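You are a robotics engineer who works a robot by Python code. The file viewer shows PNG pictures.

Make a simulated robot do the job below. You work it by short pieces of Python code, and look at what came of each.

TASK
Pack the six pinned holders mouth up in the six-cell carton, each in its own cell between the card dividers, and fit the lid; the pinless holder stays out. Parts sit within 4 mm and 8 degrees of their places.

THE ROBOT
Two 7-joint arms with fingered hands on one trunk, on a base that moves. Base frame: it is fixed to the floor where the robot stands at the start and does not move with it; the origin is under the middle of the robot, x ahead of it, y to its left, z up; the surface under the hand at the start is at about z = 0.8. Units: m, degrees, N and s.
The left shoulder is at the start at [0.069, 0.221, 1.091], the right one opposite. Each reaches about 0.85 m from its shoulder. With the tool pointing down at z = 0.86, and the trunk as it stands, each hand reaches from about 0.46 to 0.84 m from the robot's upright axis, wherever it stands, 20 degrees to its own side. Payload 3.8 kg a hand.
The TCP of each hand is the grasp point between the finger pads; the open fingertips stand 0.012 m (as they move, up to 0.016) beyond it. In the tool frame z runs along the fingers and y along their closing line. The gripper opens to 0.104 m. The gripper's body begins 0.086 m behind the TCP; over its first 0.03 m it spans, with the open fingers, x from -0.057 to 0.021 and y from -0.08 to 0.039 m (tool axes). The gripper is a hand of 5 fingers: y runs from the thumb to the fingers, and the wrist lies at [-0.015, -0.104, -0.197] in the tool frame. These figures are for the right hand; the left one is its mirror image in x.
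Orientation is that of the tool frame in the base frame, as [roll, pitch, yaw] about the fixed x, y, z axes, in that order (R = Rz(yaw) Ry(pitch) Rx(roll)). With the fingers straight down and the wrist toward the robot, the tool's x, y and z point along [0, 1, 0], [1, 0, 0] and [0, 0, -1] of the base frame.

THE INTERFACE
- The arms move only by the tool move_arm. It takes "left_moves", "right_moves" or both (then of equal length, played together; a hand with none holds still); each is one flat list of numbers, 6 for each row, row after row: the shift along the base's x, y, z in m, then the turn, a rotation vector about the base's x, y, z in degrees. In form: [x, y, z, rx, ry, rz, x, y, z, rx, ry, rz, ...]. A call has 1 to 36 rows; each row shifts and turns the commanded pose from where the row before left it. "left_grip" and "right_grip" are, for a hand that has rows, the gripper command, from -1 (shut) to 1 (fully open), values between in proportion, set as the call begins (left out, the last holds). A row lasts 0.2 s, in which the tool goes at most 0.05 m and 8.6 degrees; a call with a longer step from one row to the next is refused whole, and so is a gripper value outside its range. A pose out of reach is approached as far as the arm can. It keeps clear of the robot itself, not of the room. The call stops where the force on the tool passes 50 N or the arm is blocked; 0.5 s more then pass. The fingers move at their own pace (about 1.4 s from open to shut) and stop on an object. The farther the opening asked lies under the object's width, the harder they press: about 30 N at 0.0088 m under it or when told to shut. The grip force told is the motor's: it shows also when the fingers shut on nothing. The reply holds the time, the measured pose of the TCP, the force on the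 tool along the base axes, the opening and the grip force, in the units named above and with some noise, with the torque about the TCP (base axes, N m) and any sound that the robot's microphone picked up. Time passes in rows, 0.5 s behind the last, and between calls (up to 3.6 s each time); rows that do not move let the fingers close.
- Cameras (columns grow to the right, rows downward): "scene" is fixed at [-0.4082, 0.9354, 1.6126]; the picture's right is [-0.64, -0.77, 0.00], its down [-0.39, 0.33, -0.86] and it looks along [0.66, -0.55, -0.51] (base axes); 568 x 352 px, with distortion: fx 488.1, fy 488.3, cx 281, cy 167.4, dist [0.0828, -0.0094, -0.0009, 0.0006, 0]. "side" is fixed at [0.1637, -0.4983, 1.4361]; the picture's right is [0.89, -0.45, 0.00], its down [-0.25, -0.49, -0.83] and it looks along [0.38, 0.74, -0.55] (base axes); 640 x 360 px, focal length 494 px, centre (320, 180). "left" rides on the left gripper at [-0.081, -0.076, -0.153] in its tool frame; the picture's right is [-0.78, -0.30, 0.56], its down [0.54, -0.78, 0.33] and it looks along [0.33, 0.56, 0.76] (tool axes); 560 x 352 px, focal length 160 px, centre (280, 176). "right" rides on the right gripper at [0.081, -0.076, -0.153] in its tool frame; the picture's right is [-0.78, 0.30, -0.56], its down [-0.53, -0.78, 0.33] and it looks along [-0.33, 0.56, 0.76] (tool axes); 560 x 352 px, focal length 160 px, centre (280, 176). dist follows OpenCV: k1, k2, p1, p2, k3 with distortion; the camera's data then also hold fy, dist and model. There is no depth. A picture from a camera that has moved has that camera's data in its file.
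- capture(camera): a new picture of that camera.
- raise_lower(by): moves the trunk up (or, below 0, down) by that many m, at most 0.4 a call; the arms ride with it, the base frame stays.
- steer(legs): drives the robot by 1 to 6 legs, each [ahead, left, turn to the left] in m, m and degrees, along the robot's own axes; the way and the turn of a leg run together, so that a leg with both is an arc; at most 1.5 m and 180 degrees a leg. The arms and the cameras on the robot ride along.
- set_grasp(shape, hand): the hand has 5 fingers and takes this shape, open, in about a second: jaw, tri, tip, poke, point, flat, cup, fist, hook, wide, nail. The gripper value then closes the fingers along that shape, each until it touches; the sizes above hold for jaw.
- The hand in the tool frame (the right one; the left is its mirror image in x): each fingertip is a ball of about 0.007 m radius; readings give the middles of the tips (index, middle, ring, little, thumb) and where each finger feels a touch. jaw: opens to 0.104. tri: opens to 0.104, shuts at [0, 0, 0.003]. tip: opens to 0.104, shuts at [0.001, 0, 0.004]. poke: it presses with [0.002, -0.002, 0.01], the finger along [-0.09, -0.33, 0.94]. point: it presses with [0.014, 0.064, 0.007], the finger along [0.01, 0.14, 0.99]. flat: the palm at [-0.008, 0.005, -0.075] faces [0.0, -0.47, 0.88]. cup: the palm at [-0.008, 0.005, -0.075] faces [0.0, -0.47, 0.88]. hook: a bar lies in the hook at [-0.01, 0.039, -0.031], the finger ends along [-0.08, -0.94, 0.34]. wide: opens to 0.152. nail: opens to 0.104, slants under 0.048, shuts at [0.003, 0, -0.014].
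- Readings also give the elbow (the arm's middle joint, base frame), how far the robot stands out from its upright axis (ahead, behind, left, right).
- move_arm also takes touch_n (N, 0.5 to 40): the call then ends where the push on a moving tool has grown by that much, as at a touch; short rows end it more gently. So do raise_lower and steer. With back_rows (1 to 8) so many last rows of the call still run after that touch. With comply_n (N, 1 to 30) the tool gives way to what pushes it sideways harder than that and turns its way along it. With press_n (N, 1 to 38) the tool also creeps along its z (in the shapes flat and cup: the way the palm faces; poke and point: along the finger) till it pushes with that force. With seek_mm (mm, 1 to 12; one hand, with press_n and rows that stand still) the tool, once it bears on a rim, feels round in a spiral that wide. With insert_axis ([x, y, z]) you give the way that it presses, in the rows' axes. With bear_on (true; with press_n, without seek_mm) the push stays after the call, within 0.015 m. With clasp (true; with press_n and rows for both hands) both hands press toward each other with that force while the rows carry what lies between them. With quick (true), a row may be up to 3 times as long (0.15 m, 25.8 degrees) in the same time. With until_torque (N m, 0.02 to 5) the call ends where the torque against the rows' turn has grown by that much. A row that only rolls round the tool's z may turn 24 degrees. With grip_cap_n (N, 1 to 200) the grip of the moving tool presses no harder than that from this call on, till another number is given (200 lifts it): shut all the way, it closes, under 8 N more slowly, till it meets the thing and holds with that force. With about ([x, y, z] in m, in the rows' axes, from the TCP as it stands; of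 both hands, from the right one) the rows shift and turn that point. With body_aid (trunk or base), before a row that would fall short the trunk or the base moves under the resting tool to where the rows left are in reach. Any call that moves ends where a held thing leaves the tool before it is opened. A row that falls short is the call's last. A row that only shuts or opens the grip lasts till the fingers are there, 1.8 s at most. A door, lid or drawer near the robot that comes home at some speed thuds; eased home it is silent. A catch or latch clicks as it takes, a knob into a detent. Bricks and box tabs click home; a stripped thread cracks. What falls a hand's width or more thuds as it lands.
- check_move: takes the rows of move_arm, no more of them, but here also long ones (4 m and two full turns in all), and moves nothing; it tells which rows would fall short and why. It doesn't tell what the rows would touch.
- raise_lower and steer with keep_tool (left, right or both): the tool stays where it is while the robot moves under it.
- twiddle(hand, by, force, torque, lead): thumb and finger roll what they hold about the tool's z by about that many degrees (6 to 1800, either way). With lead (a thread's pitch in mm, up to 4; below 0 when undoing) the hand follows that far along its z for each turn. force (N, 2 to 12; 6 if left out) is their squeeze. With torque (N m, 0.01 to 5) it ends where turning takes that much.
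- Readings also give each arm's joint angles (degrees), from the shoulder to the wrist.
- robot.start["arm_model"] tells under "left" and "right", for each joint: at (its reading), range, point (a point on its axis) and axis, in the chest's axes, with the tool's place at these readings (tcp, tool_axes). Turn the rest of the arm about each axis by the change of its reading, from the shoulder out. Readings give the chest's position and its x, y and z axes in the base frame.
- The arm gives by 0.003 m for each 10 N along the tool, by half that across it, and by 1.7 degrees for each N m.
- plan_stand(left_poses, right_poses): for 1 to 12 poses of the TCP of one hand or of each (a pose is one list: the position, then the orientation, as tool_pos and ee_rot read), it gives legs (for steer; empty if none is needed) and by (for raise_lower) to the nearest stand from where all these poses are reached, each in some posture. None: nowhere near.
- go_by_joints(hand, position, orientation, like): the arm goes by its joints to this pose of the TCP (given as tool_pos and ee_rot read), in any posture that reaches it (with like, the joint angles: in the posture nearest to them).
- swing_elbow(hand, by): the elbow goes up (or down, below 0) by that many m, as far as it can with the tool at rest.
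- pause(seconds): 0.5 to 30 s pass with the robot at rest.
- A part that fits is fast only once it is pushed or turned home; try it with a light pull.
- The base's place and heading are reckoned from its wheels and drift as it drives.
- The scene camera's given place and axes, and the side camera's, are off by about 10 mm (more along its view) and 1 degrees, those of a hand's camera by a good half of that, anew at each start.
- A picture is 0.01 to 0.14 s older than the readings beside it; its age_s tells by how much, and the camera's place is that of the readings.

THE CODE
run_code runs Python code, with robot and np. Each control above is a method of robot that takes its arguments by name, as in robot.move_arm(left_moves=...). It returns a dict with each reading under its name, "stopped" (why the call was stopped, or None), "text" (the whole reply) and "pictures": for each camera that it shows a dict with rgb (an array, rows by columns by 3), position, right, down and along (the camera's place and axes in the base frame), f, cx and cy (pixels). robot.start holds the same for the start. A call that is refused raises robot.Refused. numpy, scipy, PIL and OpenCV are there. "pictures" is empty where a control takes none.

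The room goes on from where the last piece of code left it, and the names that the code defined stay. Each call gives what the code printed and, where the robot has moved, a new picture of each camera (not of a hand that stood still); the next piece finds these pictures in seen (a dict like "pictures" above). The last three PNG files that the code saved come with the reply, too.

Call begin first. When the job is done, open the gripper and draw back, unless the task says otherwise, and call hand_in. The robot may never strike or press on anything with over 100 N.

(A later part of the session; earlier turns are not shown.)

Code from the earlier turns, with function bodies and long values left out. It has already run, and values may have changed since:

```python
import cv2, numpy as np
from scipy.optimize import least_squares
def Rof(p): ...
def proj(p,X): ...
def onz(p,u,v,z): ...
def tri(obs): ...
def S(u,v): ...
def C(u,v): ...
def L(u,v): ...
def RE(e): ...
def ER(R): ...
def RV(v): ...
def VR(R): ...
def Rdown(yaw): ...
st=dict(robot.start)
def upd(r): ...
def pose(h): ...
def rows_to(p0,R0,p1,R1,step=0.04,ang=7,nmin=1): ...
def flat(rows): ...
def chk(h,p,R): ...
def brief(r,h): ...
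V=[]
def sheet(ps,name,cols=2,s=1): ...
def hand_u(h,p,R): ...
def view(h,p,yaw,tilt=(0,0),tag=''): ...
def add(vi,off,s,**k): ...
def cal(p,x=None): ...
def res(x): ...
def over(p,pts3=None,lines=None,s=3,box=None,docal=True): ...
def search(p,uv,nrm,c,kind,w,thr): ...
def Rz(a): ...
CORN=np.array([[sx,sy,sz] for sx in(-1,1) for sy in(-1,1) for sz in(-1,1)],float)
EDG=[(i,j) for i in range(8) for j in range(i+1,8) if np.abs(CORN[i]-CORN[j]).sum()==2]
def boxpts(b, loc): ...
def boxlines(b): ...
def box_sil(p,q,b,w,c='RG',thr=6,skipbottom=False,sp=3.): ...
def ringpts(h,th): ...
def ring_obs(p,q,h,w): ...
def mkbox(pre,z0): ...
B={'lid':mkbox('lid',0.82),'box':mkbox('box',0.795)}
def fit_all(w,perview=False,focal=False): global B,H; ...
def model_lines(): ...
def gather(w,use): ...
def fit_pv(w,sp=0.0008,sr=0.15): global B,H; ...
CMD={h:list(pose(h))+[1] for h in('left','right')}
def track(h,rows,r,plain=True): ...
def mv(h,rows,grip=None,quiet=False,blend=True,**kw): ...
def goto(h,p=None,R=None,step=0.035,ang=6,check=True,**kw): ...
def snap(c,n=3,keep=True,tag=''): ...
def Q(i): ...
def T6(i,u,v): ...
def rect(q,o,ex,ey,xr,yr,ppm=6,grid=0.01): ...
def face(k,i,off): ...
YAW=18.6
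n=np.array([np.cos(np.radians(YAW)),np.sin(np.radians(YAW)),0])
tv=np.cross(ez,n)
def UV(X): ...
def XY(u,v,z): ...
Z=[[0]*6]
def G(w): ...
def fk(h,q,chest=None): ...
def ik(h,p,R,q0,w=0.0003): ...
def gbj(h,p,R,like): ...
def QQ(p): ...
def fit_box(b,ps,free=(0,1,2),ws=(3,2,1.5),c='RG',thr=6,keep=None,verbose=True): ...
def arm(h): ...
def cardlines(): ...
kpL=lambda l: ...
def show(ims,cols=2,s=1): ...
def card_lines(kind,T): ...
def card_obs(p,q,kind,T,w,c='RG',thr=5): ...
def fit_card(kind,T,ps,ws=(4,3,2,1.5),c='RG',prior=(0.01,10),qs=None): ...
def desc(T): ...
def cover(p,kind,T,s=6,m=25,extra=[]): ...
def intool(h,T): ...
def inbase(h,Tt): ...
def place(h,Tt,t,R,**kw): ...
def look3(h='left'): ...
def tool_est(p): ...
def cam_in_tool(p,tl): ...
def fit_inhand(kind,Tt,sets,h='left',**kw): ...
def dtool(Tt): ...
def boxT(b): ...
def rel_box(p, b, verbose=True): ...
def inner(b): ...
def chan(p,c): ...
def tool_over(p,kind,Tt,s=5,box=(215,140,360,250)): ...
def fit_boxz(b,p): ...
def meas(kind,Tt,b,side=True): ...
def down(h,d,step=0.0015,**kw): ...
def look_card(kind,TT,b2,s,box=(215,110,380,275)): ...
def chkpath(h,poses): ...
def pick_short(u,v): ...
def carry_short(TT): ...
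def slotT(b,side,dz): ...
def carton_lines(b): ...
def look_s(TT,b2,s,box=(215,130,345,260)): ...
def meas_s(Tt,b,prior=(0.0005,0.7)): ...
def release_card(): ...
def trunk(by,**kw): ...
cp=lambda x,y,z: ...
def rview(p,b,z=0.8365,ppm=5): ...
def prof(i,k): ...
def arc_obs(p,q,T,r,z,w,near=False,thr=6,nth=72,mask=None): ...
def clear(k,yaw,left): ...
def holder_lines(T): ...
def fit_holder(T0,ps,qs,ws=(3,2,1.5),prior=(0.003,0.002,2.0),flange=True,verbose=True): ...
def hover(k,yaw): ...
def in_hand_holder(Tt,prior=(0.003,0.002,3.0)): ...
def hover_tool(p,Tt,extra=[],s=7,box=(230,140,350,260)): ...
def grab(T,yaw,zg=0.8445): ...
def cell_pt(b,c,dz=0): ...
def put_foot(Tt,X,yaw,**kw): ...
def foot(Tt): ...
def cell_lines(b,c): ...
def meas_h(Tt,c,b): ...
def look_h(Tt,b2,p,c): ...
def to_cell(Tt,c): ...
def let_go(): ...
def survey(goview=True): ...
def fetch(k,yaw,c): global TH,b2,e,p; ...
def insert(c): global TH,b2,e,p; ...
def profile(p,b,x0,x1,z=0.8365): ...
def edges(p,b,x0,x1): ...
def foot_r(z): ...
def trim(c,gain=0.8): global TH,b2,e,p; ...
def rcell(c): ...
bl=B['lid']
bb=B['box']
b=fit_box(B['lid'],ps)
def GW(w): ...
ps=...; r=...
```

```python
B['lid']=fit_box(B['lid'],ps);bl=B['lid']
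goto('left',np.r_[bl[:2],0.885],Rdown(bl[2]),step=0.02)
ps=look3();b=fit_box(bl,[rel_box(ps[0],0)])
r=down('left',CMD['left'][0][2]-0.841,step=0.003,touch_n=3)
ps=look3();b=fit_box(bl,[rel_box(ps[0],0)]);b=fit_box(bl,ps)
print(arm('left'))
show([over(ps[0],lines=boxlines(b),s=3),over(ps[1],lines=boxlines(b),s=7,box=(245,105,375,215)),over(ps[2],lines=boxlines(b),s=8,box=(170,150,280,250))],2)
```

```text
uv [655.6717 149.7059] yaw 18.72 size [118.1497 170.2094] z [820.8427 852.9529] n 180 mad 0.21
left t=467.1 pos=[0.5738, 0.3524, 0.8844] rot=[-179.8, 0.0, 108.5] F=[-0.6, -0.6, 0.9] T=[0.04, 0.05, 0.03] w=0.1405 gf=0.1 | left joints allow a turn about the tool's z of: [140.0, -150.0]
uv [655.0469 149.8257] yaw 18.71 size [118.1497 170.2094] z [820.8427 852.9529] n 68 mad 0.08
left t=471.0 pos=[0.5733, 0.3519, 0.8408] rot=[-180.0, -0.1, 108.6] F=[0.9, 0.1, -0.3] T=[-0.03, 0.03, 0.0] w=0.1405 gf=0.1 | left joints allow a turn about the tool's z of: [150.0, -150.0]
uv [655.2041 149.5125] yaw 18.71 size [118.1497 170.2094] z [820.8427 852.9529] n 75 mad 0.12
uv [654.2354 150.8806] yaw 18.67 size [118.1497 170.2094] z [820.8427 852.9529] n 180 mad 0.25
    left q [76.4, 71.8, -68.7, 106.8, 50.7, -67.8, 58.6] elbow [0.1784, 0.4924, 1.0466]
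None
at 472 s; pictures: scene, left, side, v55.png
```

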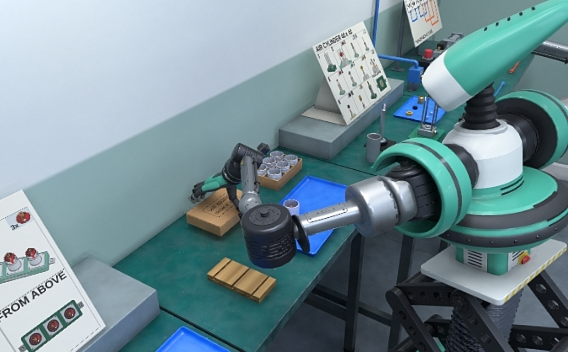

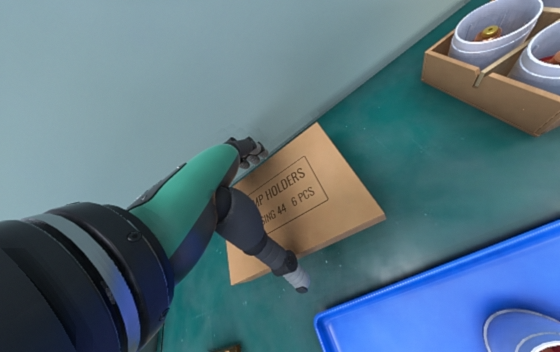

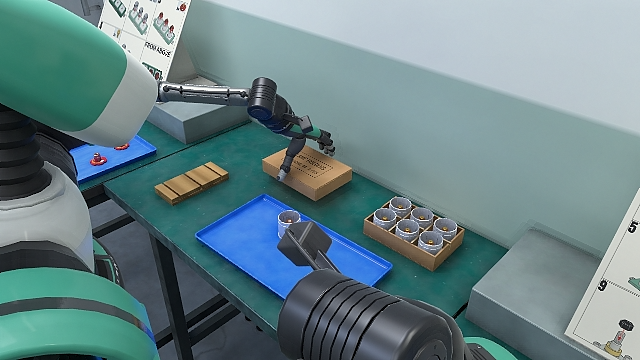

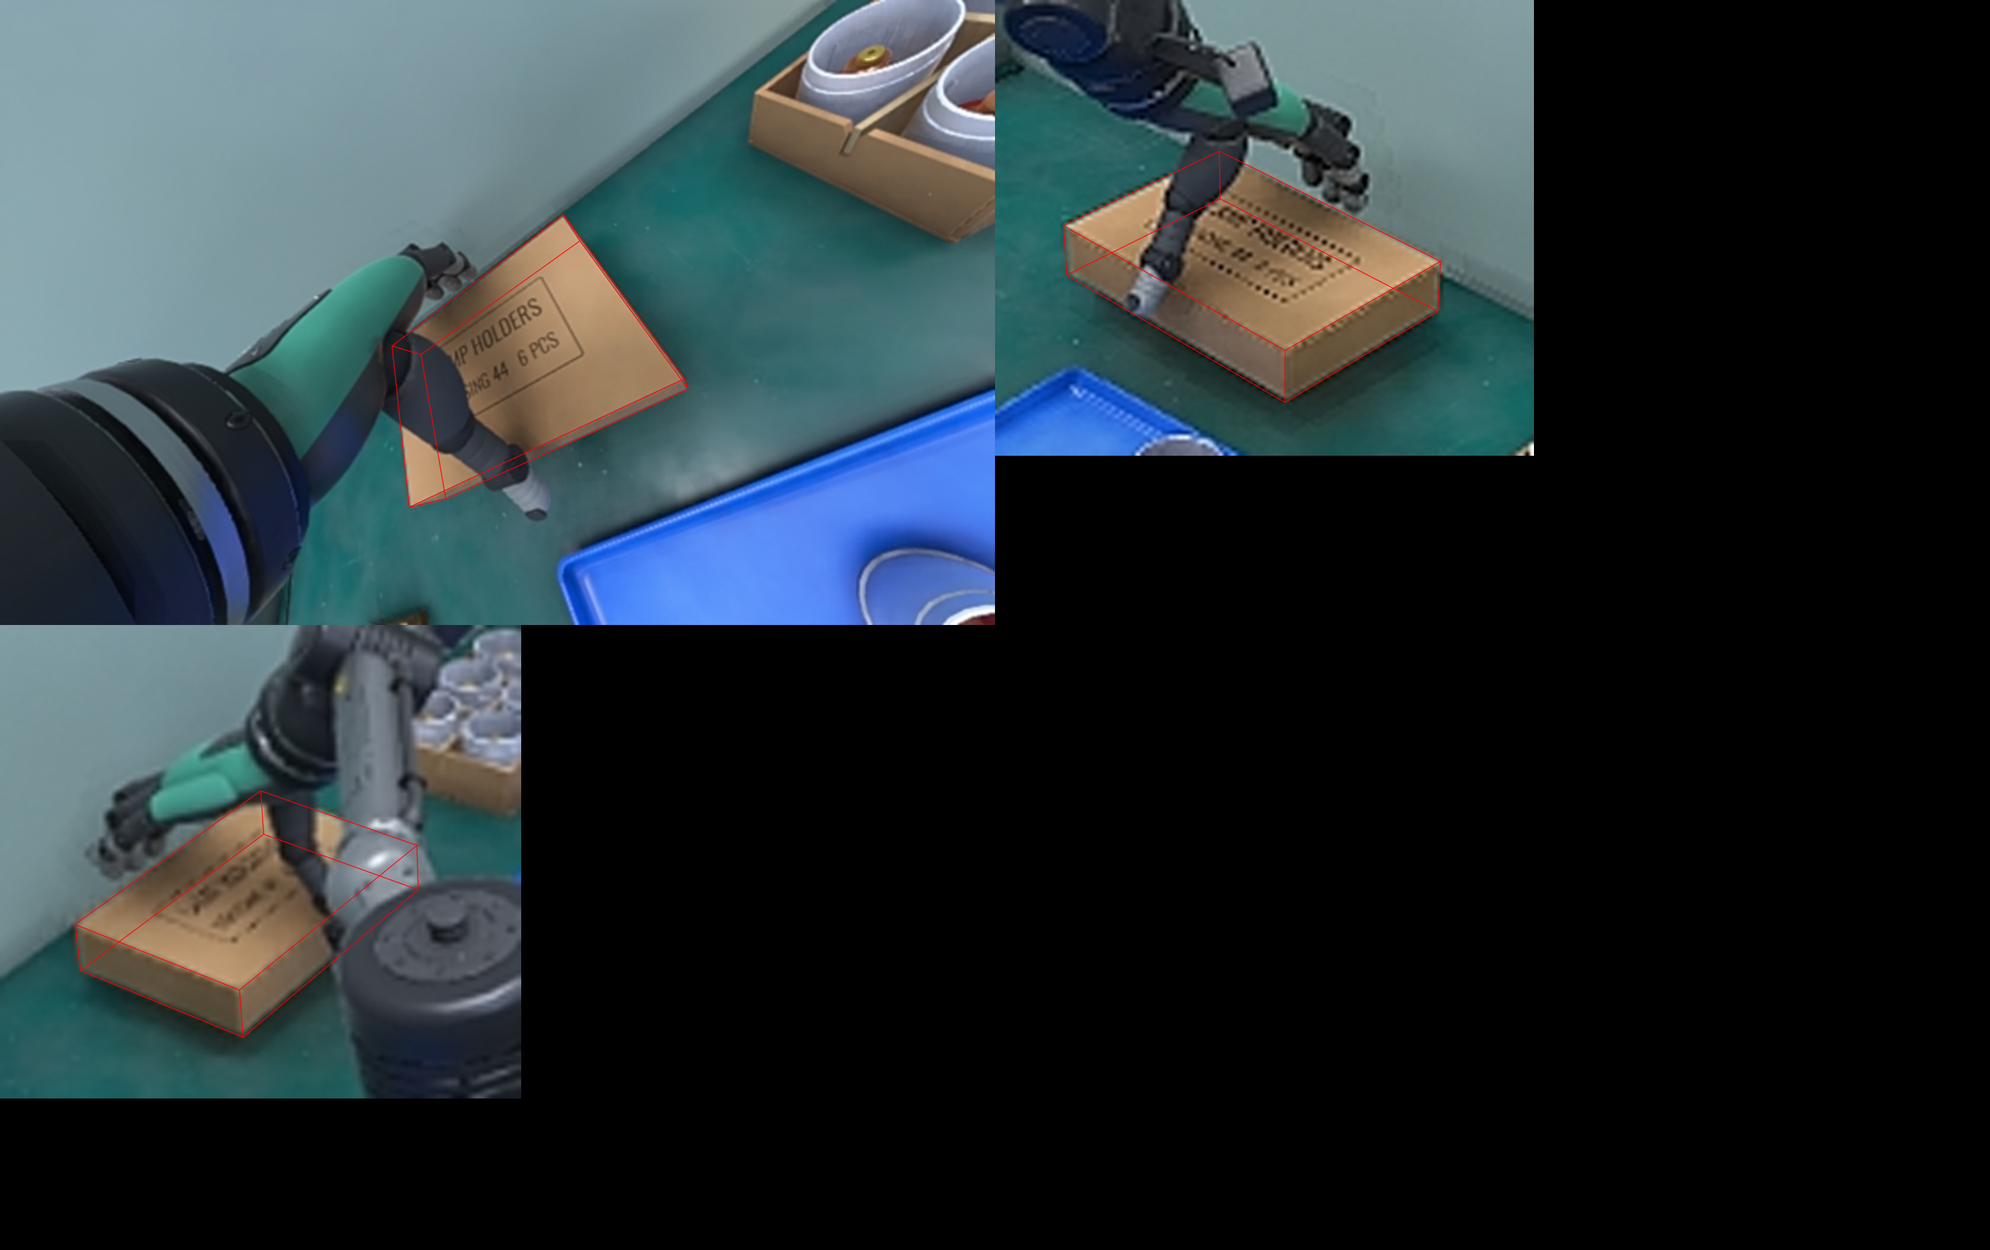

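```python
P_LID0=ps
r=mv('left',Z,grip=GW(0.126),grip_cap_n=9);print(r['left_fingertips'])
r=mv('left',Z*3 if isinstance(Z[0],list) else Z,grip=GW(0.108),grip_cap_n=9);print(r['left_fingertips'])
ps=look3();print(brief(st,'left'))
b=fit_box(bl,[rel_box(ps[0],0)])
show([over(ps[0],lines=boxlines(b),s=6,box=(200,100,420,320)),over(ps[1],lines=boxlines(b),s=8,box=(245,105,375,215)),over(ps[2],lines=boxlines(b),s=8,box=(170,150,280,250))],2)
```

```text
left t=472.8 pos=[0.5732, 0.3519, 0.8409] rot=[-180.0, -0.1, 108.6] F=[0.3, 0.1, 0.1] T=[0.04, 0.0, 0.0] w=0.1257 gf=0.0 meanF=[0.04, -0.26, -0.28] | left joints allow a turn about the tool's z of: [150.0, -150.0]
[[-0.0057, 0.0691, -0.0039], [0.0114, 0.0696, -0.002], [0.0272, 0.0697, -0.0057], [0.0416, 0.0632, -0.025], [-0.001, -0.0704, -0.0052]]
left t=474.4 pos=[0.5723, 0.3522, 0.8427] rot=[-180.0, 0.0, 108.6] F=[-0.5, -0.9, 3.4] T=[-0.05, 0.05, -0.01] w=0.1148 gf=9.0 meanF=[-0.1, -0.02, 1.19] | left_touch: [[-0.0065, 0.0591, -0.0112], [0.0119, 0.0594, 0.0009], [0.0261, 0.059, -0.0056], -, [-0.0003, -0.0586, -0.0099]] | left joints allow a turn about the tool's z of: [150.0, -150.0]
[[-0.0062, 0.0654, -0.0007], [0.0112, 0.0645, 0.0005], [0.0277, 0.0629, -0.002], [0.0432, 0.0566, -0.0194], [-0.0011, -0.0639, -0.0014]]
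left t=474.9 pos=[0.5724, 0.3521, 0.8424] rot=[-180.0, 0.0, 108.6] F=[0.7, -0.2, 3.2] T=[0.03, -0.09, 0.04] w=0.1154 gf=9.0 meanF=[-0.39, 0.24, 2.4] | left_touch: [[-0.0065, 0.0585, -0.0107], [0.0112, 0.0593, 0.0006], [0.0269, 0.0582, -0.0051], -, [-0.0008, -0.0579, -0.0089]]
uv [655.893  149.0353] yaw 19.52 size [118.1497 170.2094] z [820.8427 852.9529] n 72 mad 0.13
at 475 s; pictures: scene, left, side, v56.png
```

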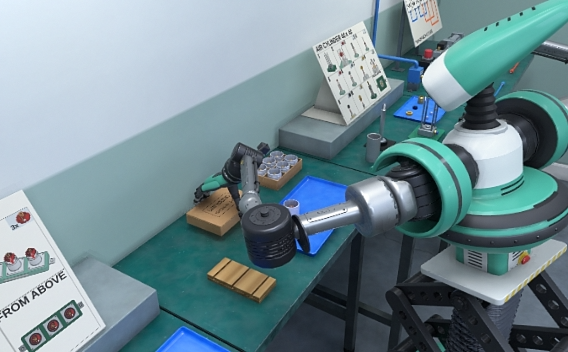

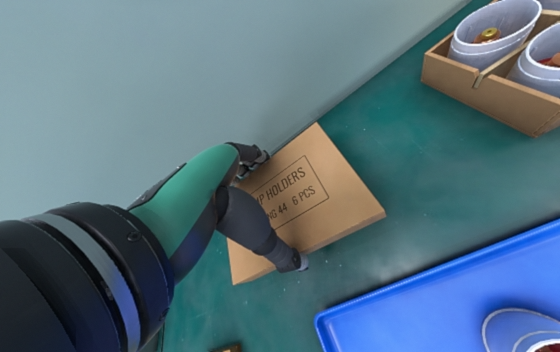

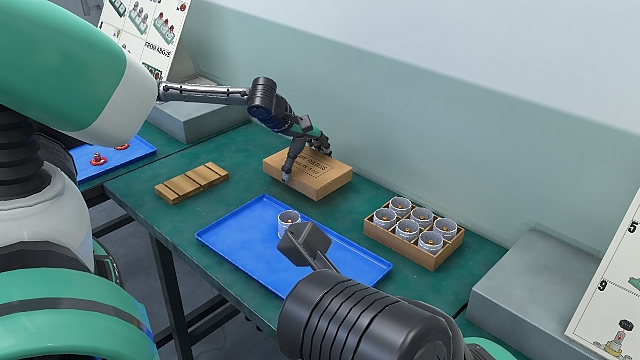

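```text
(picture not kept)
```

```python
P_LID1=ps
r=down('left',-0.012,step=0.0015,touch_n=6);print(r['left_fingertips'])
ps=look3();print(brief(st,'left'))
b=bl.copy();b[5:]+=0.0105
show([over(ps[0],lines=boxlines(b),s=6,box=(200,100,420,320)),over(ps[1],lines=boxlines(b),s=8,box=(245,105,375,215)),over(ps[2],lines=boxlines(b),s=8,box=(170,150,280,250))],2)
```

```text
left t=477.1 pos=[0.5721, 0.3525, 0.8538] rot=[-180.0, -0.1, 108.6] F=[-0.3, 0.7, 0.1] T=[0.02, -0.03, 0.0] w=0.1161 gf=9.2 | left_touch: [[-0.0075, 0.0581, -0.0097], [0.0108, 0.0582, 0.0017], [0.0273, 0.0579, -0.0049], -, [-0.0002, -0.0587, -0.0106]] | left joints allow a turn about the tool's z of: [150.0, -150.0]
[[-0.006, 0.0644, -0.0008], [0.0108, 0.0628, 0.0015], [0.0268, 0.0636, -0.0006], [0.0432, 0.0561, -0.0193], [-0.0003, -0.0651, -0.0014]]
left t=477.6 pos=[0.5721, 0.3526, 0.8537] rot=[-180.0, -0.1, 108.6] F=[0.5, -0.2, -1.0] T=[-0.01, -0.01, 0.0] w=0.1157 gf=8.3 meanF=[-0.37, -0.01, -0.09] | left_touch: [[-0.0051, 0.0577, -0.0107], [0.0118, 0.0576, 0.0013], [0.0272, 0.0563, -0.0049], -, [0.0002, -0.0585, -0.0095]]
at 478 s; pictures: scene, left, side, v57.png
```

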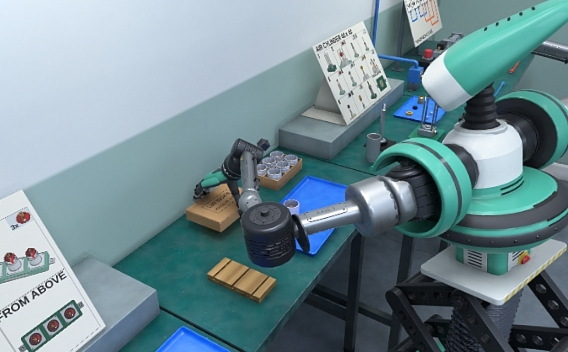

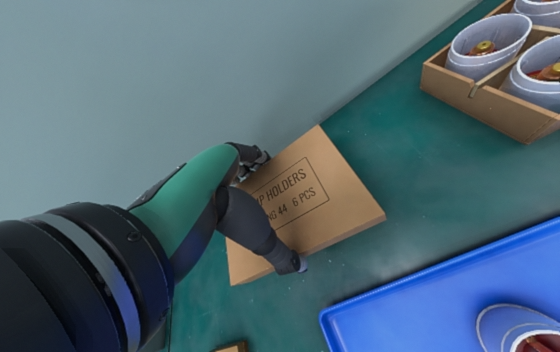

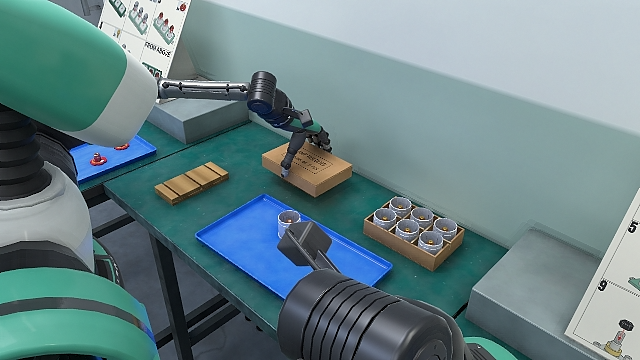

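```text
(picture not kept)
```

```python
r=down('left',-0.056,step=0.004,touch_n=5)
LS=np.array([bl[3],bl[4],bl[6]-bl[5]])
def Lpts(T,loc,S=None):
    S=LS if S is None else S
    return (loc*S/2-[0,0,S[2]/2])@T[1].T+T[0]     # T origin: middle of the top
def Llines(T,S=None): return [Lpts(T,CORN[[i,j]],S) for i,j in EDG]
def Lsil(p,q,T,w,S=None,c='RG',thr=6,sp=3.):
    S=LS if S is None else S
    out=[];cen=proj(q,Lpts(T,np.zeros((1,3)),S))[0]
    cl=(T[1].T@(q['position']-T[0])+[0,0,S[2]/2])/(S/2)
    for i,j in EDG:
        ax=[a for a in range(3) if CORN[i,a]==CORN[j,a]]
        fr=[cl[a]*CORN[i,a]>1 for a in ax]
        if sum(fr)!=1: continue
        e=proj(q,Lpts(T,CORN[[i,j]],S));Lp=np.linalg.norm(e[1]-e[0])
        if Lp<8: continue
        m=int(min(Lp/sp,40));t=np.linspace(3/Lp,1-3/Lp,max(m,2))
        loc=CORN[i]+(CORN[j]-CORN[i])*t[:,None];uv=proj(q,Lpts(T,loc,S))
        tg=(e[1]-e[0])/Lp;nr=np.array([-tg[1],tg[0]])
        if nr@(e[0]-cen)<0:nr=-nr
        nr=np.tile(nr,(len(t),1));f,ok=search(p,uv,nr,c,'fall',w,thr)
        out.append((loc[ok],f[ok],nr[ok]))
    return [np.concatenate(x) for x in zip(*out)]
def fit_lid(T,ps,qs,ws=(3,2,1.5),prior=(0.003,2.0),verbose=True,keep=None):
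    T0=T;x=np.zeros(6)
    mk=lambda x:(T0[0]+x[:3],RV(x[3:])@T0[1])
    for w in ws:
        O=[]
        for p,q in zip(ps,qs):
            o=Lsil(p,q,mk(x),w)
            if keep is not None:
                m=keep(o[0],p);o=[a[m] for a in o]
            O.append((q,o))
        def res(x):
            T=mk(x)
            return np.concatenate([((proj(q,Lpts(T,l))-f)*nr).sum(1) for q,(l,f,nr) in O if len(l)]+[0.2*x[:3]/prior[0],0.2*x[3:]/prior[1]])
        s=least_squares(res,x,loss='cauchy',f_scale=max(0.3,w/5),x_scale=[.001]*3+[.5]*3);x=s.x
    T=mk(x)
    if verbose:
        C=np.linalg.inv(s.jac.T@s.jac);sd=np.sqrt(np.diag(C))*0.2
        print('  lid uvz',UV(T[0])*1000,'rot(u,v,z)',VR(Rz(-YAW)@T[1]),'n',[len(o[0]) for q,o in O],'mad %.2f'%(np.median(np.abs(s.fun))*1.48),'sd',sd[:3]*1000,sd[3:])
    return T
ps=look3();print(brief(st,'left'))
TL=(np.r_[bl[:2],CMD['left'][0][2]+0.0105],Rz(bl[2]))
p0=rel_box(ps[0],0)
Ta=fit_lid(TL,[p0],[QQ(p0)]);Tb=fit_lid(TL,ps[1:],[QQ(p) for p in ps[1:]]);TL=fit_lid(TL,[p0]+ps[1:],[QQ(p) for p in [p0]+ps[1:]])
print(UV(CMD['left'][0])*1000)
show([over(p0,lines=Llines(TL),s=5,box=(200,100,420,320)),over(ps[1],lines=Llines(TL),s=8,box=(245,105,375,215)),over(ps[2],lines=Llines(TL),s=8,box=(170,150,280,250))],2)
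```

```text
left t=480.8 pos=[0.5732, 0.3503, 0.9083] rot=[-180.0, -0.1, 108.6] F=[-0.2, 0.1, -0.7] T=[-0.02, 0.03, -0.02] w=0.1141 gf=8.7 | left_touch: [[-0.0066, 0.0587, -0.0095], [0.0109, 0.0585, 0.0011], [0.0274, 0.0568, -0.005], -, [-0.0014, -0.0587, -0.0086]] | left joints allow a turn about the tool's z of: [140.0, -150.0]
left t=481.3 pos=[0.5732, 0.3503, 0.9082] rot=[-180.0, -0.1, 108.6] F=[0.1, -0.4, 0.2] T=[-0.05, 0.02, 0.0] w=0.1141 gf=8.8 meanF=[0.04, -0.16, -0.56] | left_touch: [[-0.0063, 0.0582, -0.0085], [0.0111, 0.0582, 0.0008], [0.0279, 0.0563, -0.0052], -, [-0.0008, -0.0587, -0.0089]]
  lid uvz [655.068  149.2008 917.549 ] rot(u,v,z) [1.6115 0.2399 0.9262] n [90] mad 0.10 sd [0.1013 0.073  0.0903] [0.2572 0.2231 0.0345]
  lid uvz [654.2457 149.4896 919.2104] rot(u,v,z) [ 0.2155  1.4599 -0.6412] n [53, 25] mad 0.25 sd [0.2764 0.3311 0.2443] [0.1876 0.2112 0.3261]
  lid uvz [655.3241 149.2535 917.8089] rot(u,v,z) [1.2328 0.9988 0.9022] n [90, 53, 22] mad 0.17 sd [0.0847 0.0589 0.1018] [0.1937 0.1871 0.0364]
[655.7416 149.8645 909.    ]
at 481 s; pictures: scene, left, side, v58.png
```

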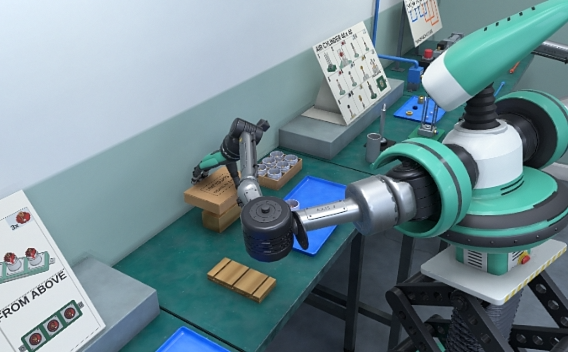

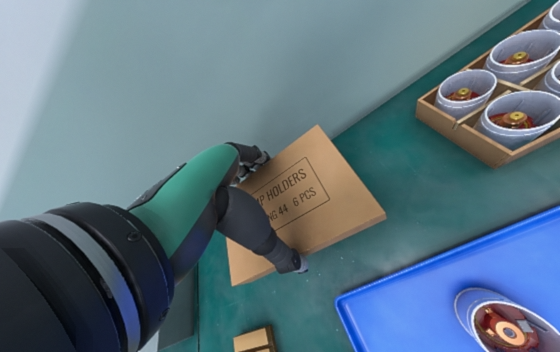

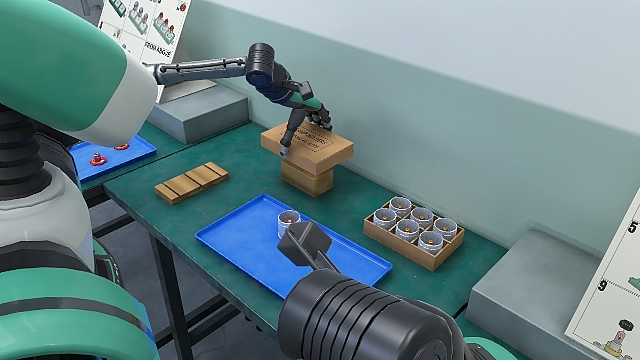

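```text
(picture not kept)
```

```python
T00=(np.r_[bl[:2],bl[6]],Rz(bl[2]))
q0=rel_box(P_LID0[0],0)
print('before grasp');Tb0=fit_lid(T00,[q0],[QQ(q0)],prior=(0.01,10));fit_lid(T00,P_LID0[1:],[QQ(p) for p in P_LID0[1:]],prior=(0.01,10))
print('now');Ta=fit_lid(TL,[p0],[QQ(p0)],prior=(0.01,10))
TLt=intool('left',Ta)
bb=B['box'];tb,Rb=boxT(bb)
tgt=tb+Rb@[0,0.12,0];tgt[2]=0.905
r=goto('left',CMD['left'][0]+tv*-0.10,step=0.015,quiet=True)
r=place('left',TLt,tgt,Rb,step=0.012,ang=2)
ps=look3();p0=rel_box(ps[0],0)
Ta=fit_lid(inbase('left',TLt),[p0],[QQ(p0)],prior=(0.01,10));print(intool('left',Ta)[0]*1000,TLt[0]*1000)
fit_lid(Ta,ps[1:],[QQ(p) for p in ps[1:]],prior=(0.01,10))
b2=fit_box(bb,[p0]);b3=fit_box(bb,[ps[1]])
print(arm('left'))
show([over(p0,lines=Llines(Ta)+boxlines(b2),s=4,box=(200,20,560,320)),over(ps[1],lines=Llines(Ta)+boxlines(b2),s=7,box=(305,135,485,285))],2)
```

```text
before grasp
  lid uvz [655.2475 149.4616 851.809 ] rot(u,v,z) [ 0.2958 -0.2558  0.1545] n [90] mad 0.09 sd [0.1198 0.0631 0.0933] [0.274  0.2495 0.0336]
  lid uvz [655.2036 150.4829 853.207 ] rot(u,v,z) [-0.5064  1.4425 -0.4263] n [68, 40] mad 0.16 sd [0.1828 0.1789 0.166 ] [0.1481 0.1244 0.1888]
now
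  lid uvz [655.0638 149.1992 917.5457] rot(u,v,z) [1.6213 0.227  0.9271] n [90] mad 0.10 sd [0.102  0.0734 0.0904] [0.2605 0.223  0.034 ]
left t=484.8 pos=[0.6314, 0.1971, 0.8966] rot=[179.8, 1.6, 109.6] F=[0.2, -0.6, -0.1] T=[0.02, -0.01, 0.0] w=0.1133 gf=9.1 | left_touch: [[-0.0065, 0.0586, -0.0099], [0.0112, 0.057, 0.0021], [0.0266, 0.0574, -0.0055], -, [-0.001, -0.0595, -0.0088]] | left joints allow a turn about the tool's z of: [130.0, -100.0]
  lid uvz [660.9063 -15.7116 904.2907] rot(u,v,z) [-0.3763 -0.1352  1.9672] n [62] mad 0.12 sd [0.1318 0.0923 0.1391] [0.3111 0.2545 0.0515]
[-0.6061 -0.9043 -7.8185] [-0.6642 -0.6826 -8.5454]
  lid uvz [660.2063 -14.8015 906.2247] rot(u,v,z) [-1.2808  1.3001  2.084 ] n [64, 31] mad 0.26 sd [0.2396 0.2789 0.2498] [0.1315 0.1399 0.2018]
uv [ 664.8225 -135.1395] yaw 20.72 size [108.0194 161.3042] z [800.7799 837.384 ] n 88 mad 0.17
uv [ 663.5155 -136.1073] yaw 20.65 size [108.0194 161.3042] z [800.7799 837.384 ] n 62 mad 0.11
    left q [86.4, 44.7, -69.8, 96.6, 46.1, -84.5, 67.8] elbow [0.2899, 0.4078, 1.0416]
None
at 485 s; pictures: scene, left, side, v59.png
```

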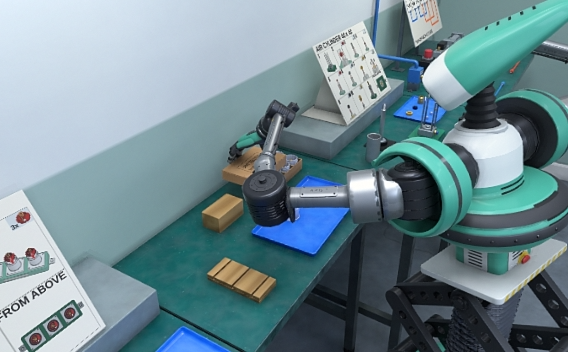

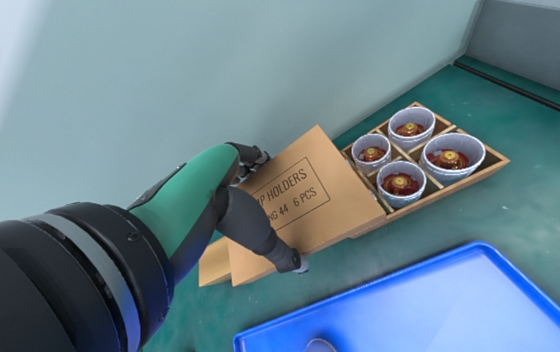

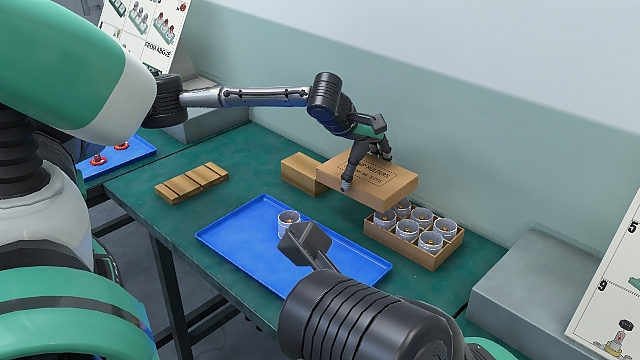

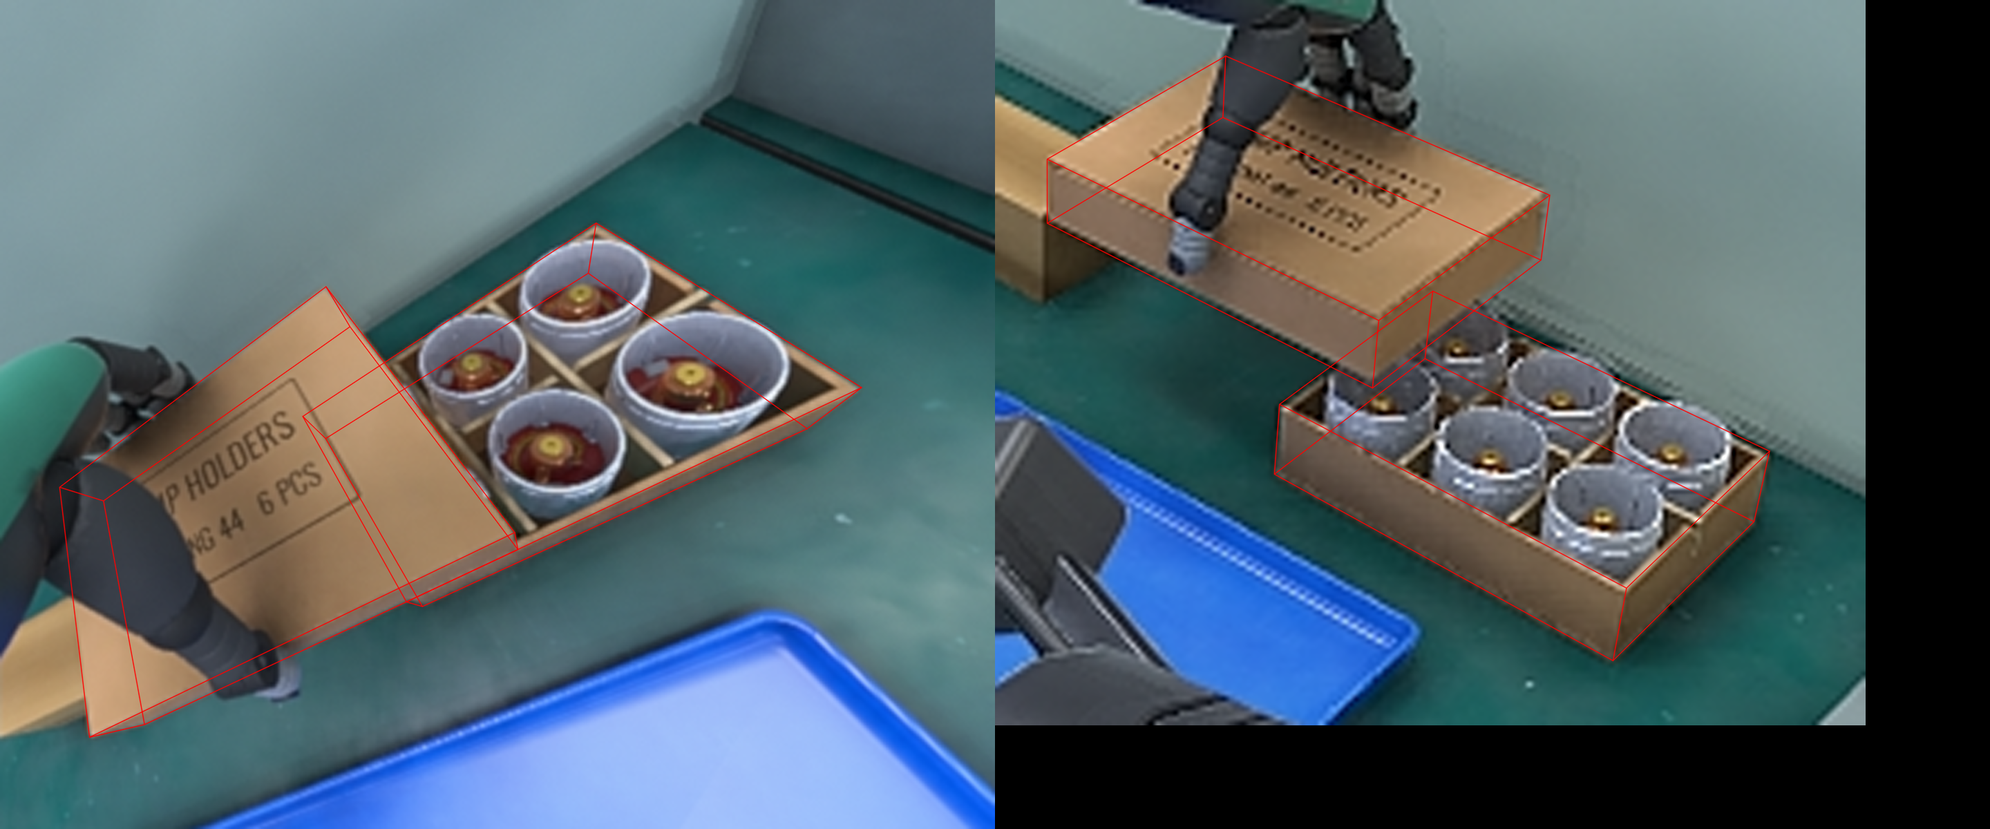

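```python
Tc=(Ta[0]+[0,0,0.0011],Rz(YAW)@RV([-0.3,0.26,0])@Rz(-YAW)@Ta[1])   # bias seen before the grasp taken out
TLt=intool('left',Tc)
tb,Rb=boxT(b2);tgt=tb-tv*0.0008-n*0.0002;tgt[2]=0.9
r=place('left',TLt,tgt,Rb,step=0.012,ang=2,quiet=True)
r=down('left',0.013,step=0.002,touch_n=2)
upd(robot.pause(seconds=0.5));ps=[snap('left',3),snap('side',6),snap('scene',3)];p0=rel_box(ps[0],0)
Tn=inbase('left',TLt);print(UV(Tn[0])*1000)
Ta=fit_lid(Tn,[p0],[QQ(p0)],prior=(0.01,10));print(intool('left',Ta)[0]*1000,TLt[0]*1000)
Ts=fit_lid(Tn,ps[1:2],[QQ(ps[1])],prior=(0.002,0.1))
print(arm('left'))
show([over(p0,lines=Llines(Ta)+boxlines(b2),s=4,box=(200,100,420,320)),over(ps[1],lines=Llines(Ts)+boxlines(b3),s=8,box=(350,165,480,280)),over(ps[2],s=10,box=(230,120,320,200)),over(ps[1],s=8,box=(350,165,480,280))],2)
```

```text
left t=489.8 pos=[0.6735, 0.0863, 0.8782] rot=[179.9, 0.8, 109.6] F=[0.5, 0.5, 0.8] T=[-0.01, -0.01, 0.01] w=0.1139 gf=9.0 | left_touch: [[-0.0058, 0.0563, -0.0088], [0.0104, 0.0561, 0.0029], [0.0274, 0.0567, -0.0057], -, [-0.0002, -0.06, -0.0085]] | left joints allow a turn about the tool's z of: [110.0, -60.0]
[ 664.6159 -135.9102  886.8904]
  lid uvz [ 663.5756 -136.1237  886.7795] rot(u,v,z) [-0.1387  0.0326  1.3868] n [91] mad 0.18 sd [0.1199 0.0778 0.1011] [0.3227 0.2691 0.048 ]
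[-0.8272 -1.9455 -8.8103] [-0.6371 -0.9002 -8.918 ]
  lid uvz [ 670.5362 -131.4418  882.5651] rot(u,v,z) [0.321  1.2793 2.0293] n [65] mad 0.12 sd [0.5764 0.7002 0.6549] [0.1121 0.1216 0.1018]
    left q [88.7, 22.1, -73.5, 76.7, 40.6, -84.9, 70.8] elbow [0.3453, 0.3051, 1.0336]
None
at 490 s; pictures: scene, left, side, v60.png
```

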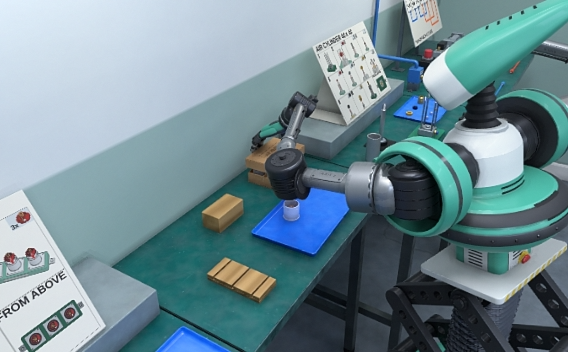

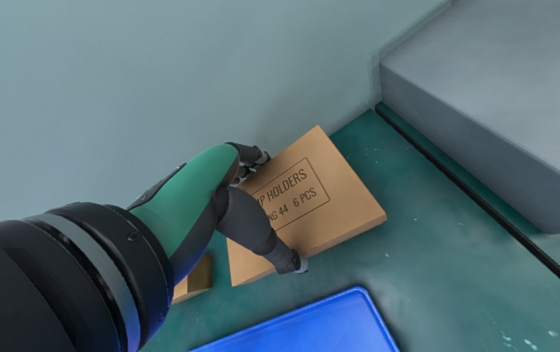

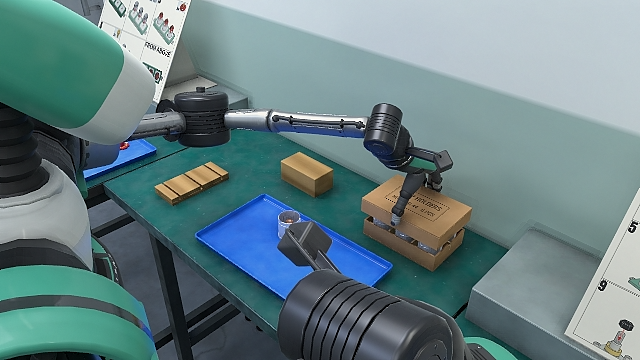

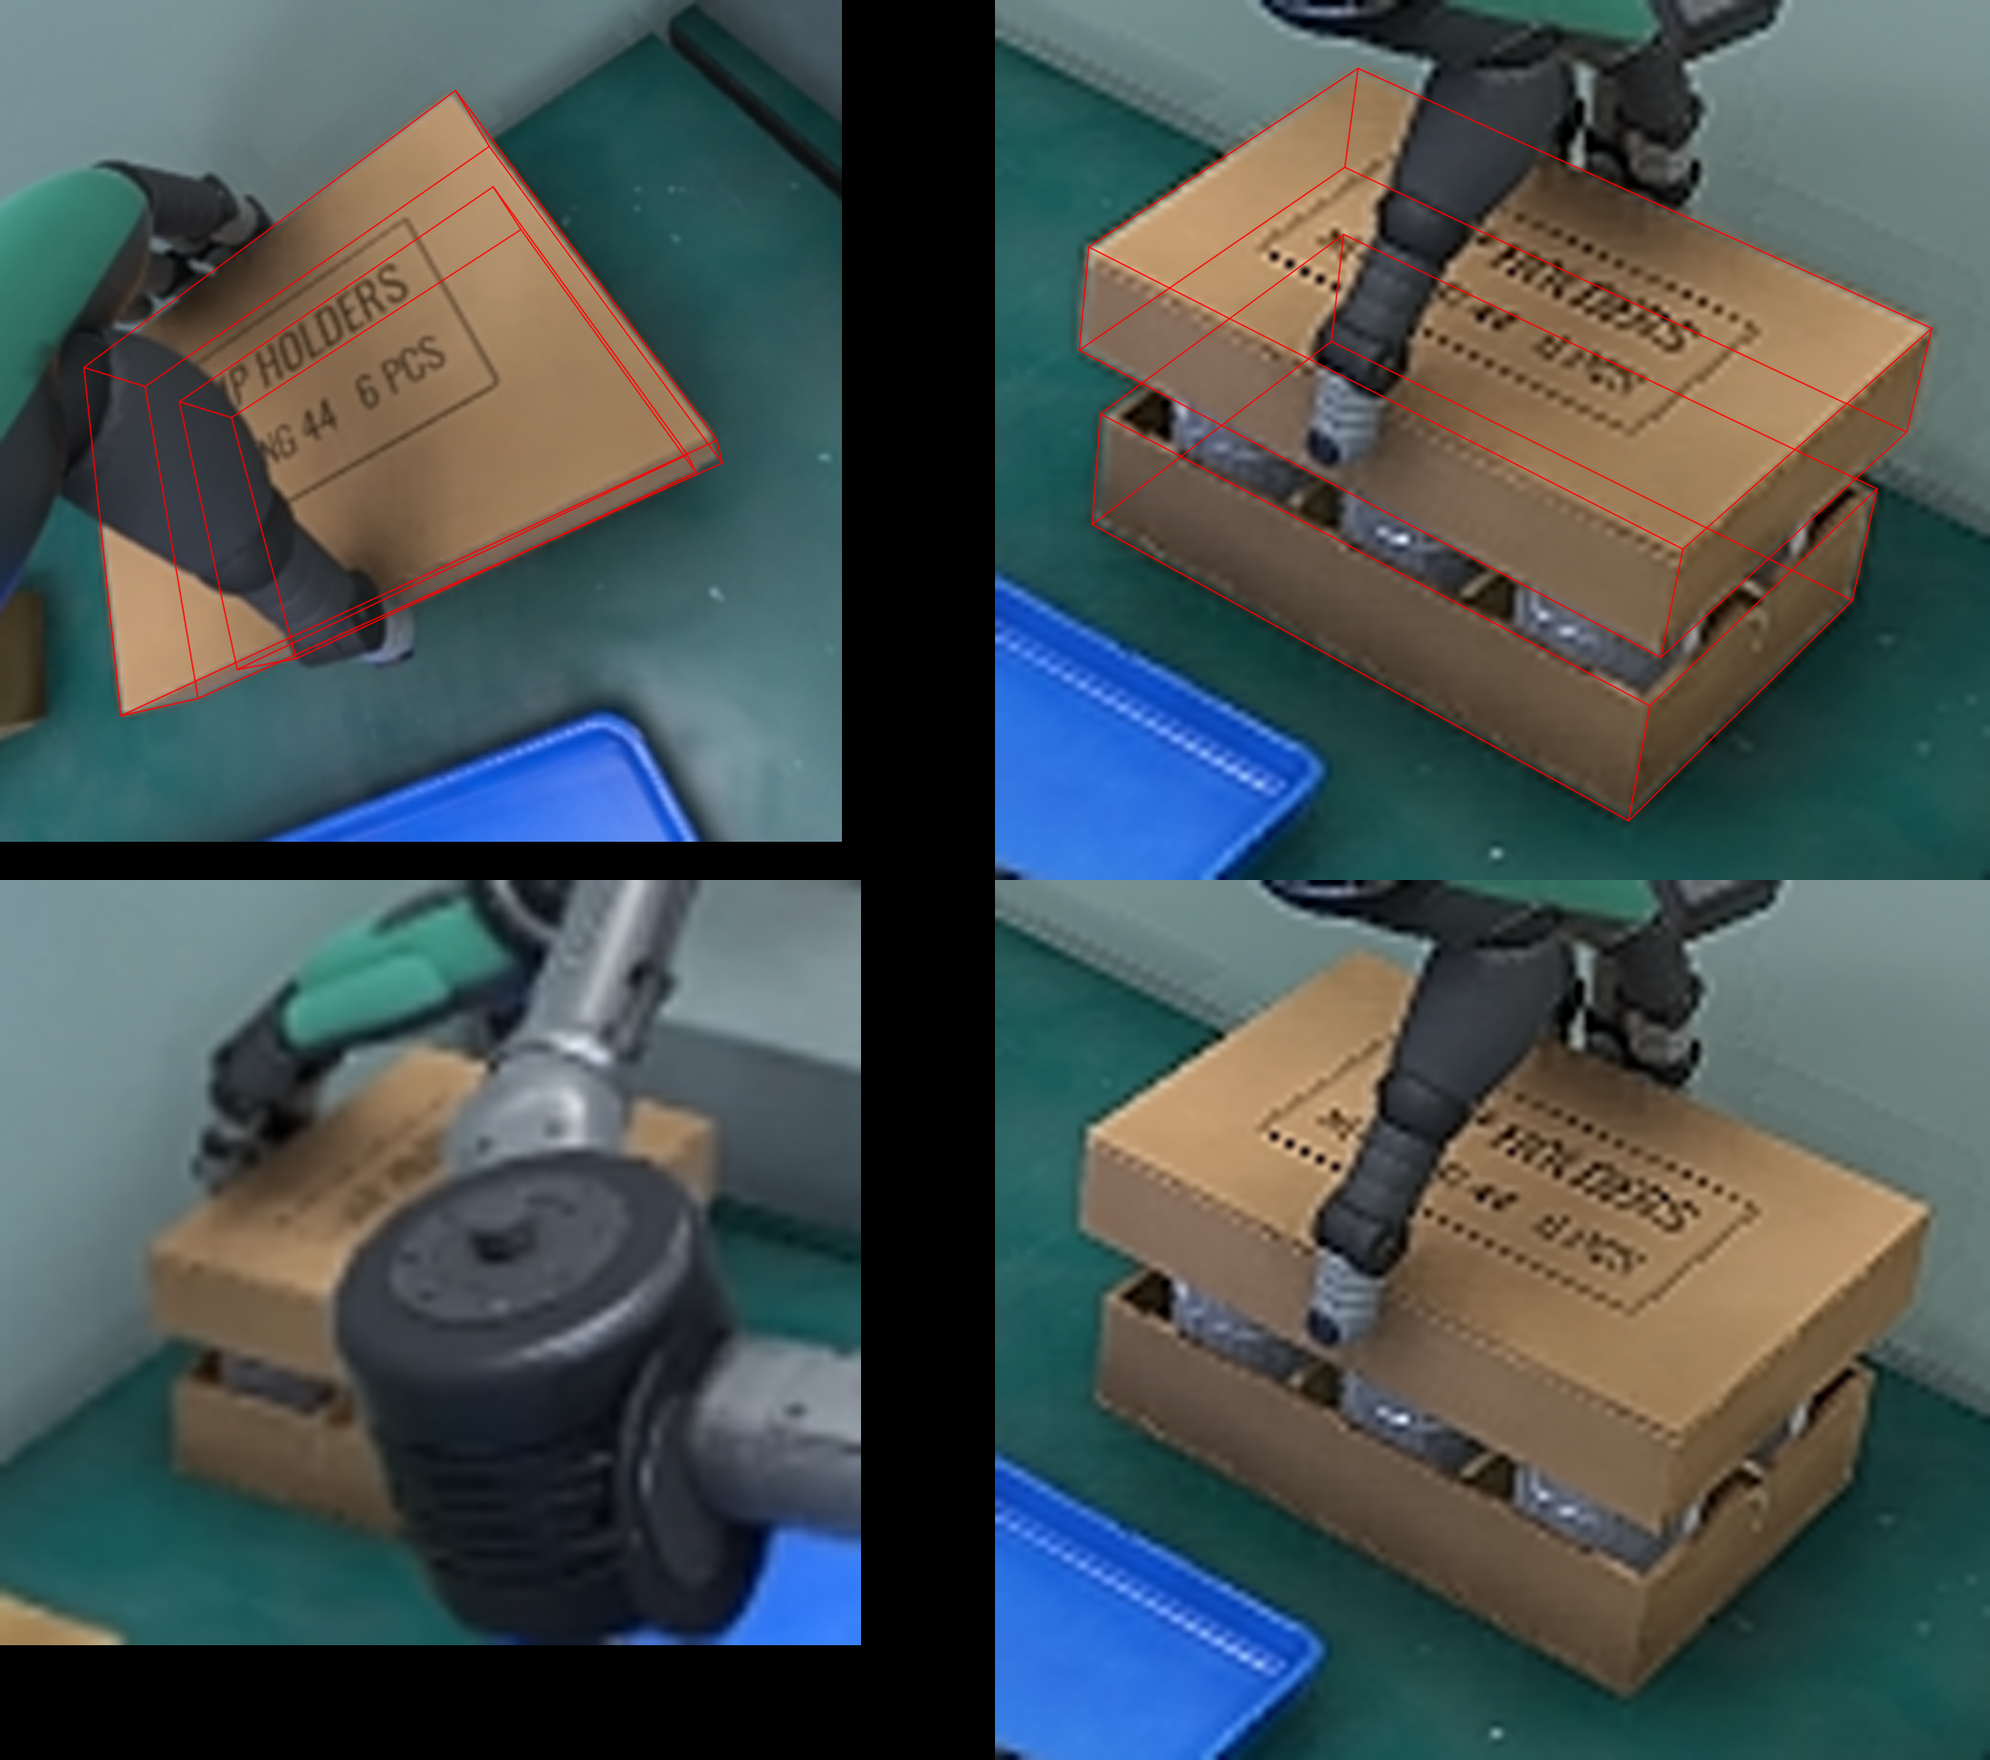

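```python
def slip(pa,pb):
    a=cv2.cvtColor(pa['rgb'],cv2.COLOR_RGB2GRAY).astype(np.float32);b=cv2.cvtColor(pb['rgb'],cv2.COLOR_RGB2GRAY).astype(np.float32)
    hp=lambda x:x/cv2.GaussianBlur(x,(0,0),4)
    m=np.zeros(a.shape,np.uint8);cv2.fillPoly(m,[np.array([[262,185],[305,152],[335,200],[283,229]])],255)
    cc,W=cv2.findTransformECC(hp(a),hp(b),np.eye(2,3,dtype=np.float32),cv2.MOTION_EUCLIDEAN,(3,100,1e-6),m,3)
    c=np.array([298,190,1.]);print('  slip px',W@c-c[:2],'turn %.2f'%np.degrees(W[1,0]),'cc %.3f'%cc)
lefts=[v for v in V if v['cam']=='left']
PREF=lefts[-2]
slip(lefts[-3],lefts[-2]);slip(lefts[-2],lefts[-1])
def side_off(p,Tn,bcar):
    q=QQ(p)
    Ts=fit_lid(Tn,[p],[q],prior=(0.003,0.1),verbose=False)
    d=Ts[0]-q['position']
    bc=fit_box(bcar,[p],keep=lambda l:(l[:,2]<0.7),verbose=True)
    tb,Rb=boxT(bc)
    for dz in (0,0.001):
        t=Ts[0]+d*(Tn[0][2]+dz-Ts[0][2])/d[2]
        print('  lid in carton (dz %.0f)'%(dz*1000),Rb.T@(t-tb)*1000,'rot',VR(Rb.T@Ts[1]))
    return Ts,bc
side_off(ps[1],inbase('left',TLt),b3)
r=down('left',0.014,step=0.001,touch_n=2)
upd(robot.pause(seconds=0.5));ps=[snap('left',3),snap('side',6),snap('scene',3)];p0=rel_box(ps[0],0)
slip(PREF,ps[0])
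Tn=inbase('left',TLt);print(UV(Tn[0])*1000)
Ts,bc=side_off(ps[1],Tn,b3)
show([over(p0,lines=Llines(Tn)+boxlines(b2),s=4,box=(200,100,420,320)),over(ps[1],lines=Llines(Ts)+boxlines(bc),s=8,box=(350,165,480,280)),over(ps[2],s=10,box=(230,120,320,200)),over(ps[1],s=8,box=(350,165,480,280))],2)
```

```text
slip px [0.4662 0.428 ] turn -0.08 cc 0.981
  slip px [-0.1313  0.4077] turn 0.26 cc 0.986
uv [ 663.6644 -136.0042] yaw 20.57 size [108.0194 161.3042] z [800.7799 837.384 ] n 47 mad 0.04
  lid in carton (dz 0) [ 1.6333  1.435  49.5064] rot [0.3458 1.2606 0.0596]
  lid in carton (dz 1) [ 0.3884  0.7665 50.5064] rot [0.3458 1.2606 0.0596]
left t=493.5 pos=[0.6729, 0.0843, 0.863] rot=[179.9, 0.8, 109.6] F=[0.3, 0.1, 0.5] T=[-0.02, -0.01, 0.0] w=0.1153 gf=8.8 | left_touch: [[-0.0077, 0.0577, -0.0092], [0.0096, 0.057, 0.0023], [0.0269, 0.0567, -0.0047], -, [-0.0008, -0.0604, -0.0094]] | left joints allow a turn about the tool's z of: [110.0, -60.0]
  slip px [-0.2313  0.1033] turn 0.47 cc 0.984
[ 664.6159 -135.9102  872.8904]
uv [ 663.709  -136.0567] yaw 20.58 size [108.0194 161.3042] z [800.7799 837.384 ] n 47 mad 0.07
  lid in carton (dz 0) [ 0.071   0.1705 35.5064] rot [0.2205 1.1193 0.1005]
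  lid in carton (dz 1) [-1.1403 -0.4788 36.5064] rot [0.2205 1.1193 0.1005]
at 494 s; pictures: scene, left, side, v61.png
```

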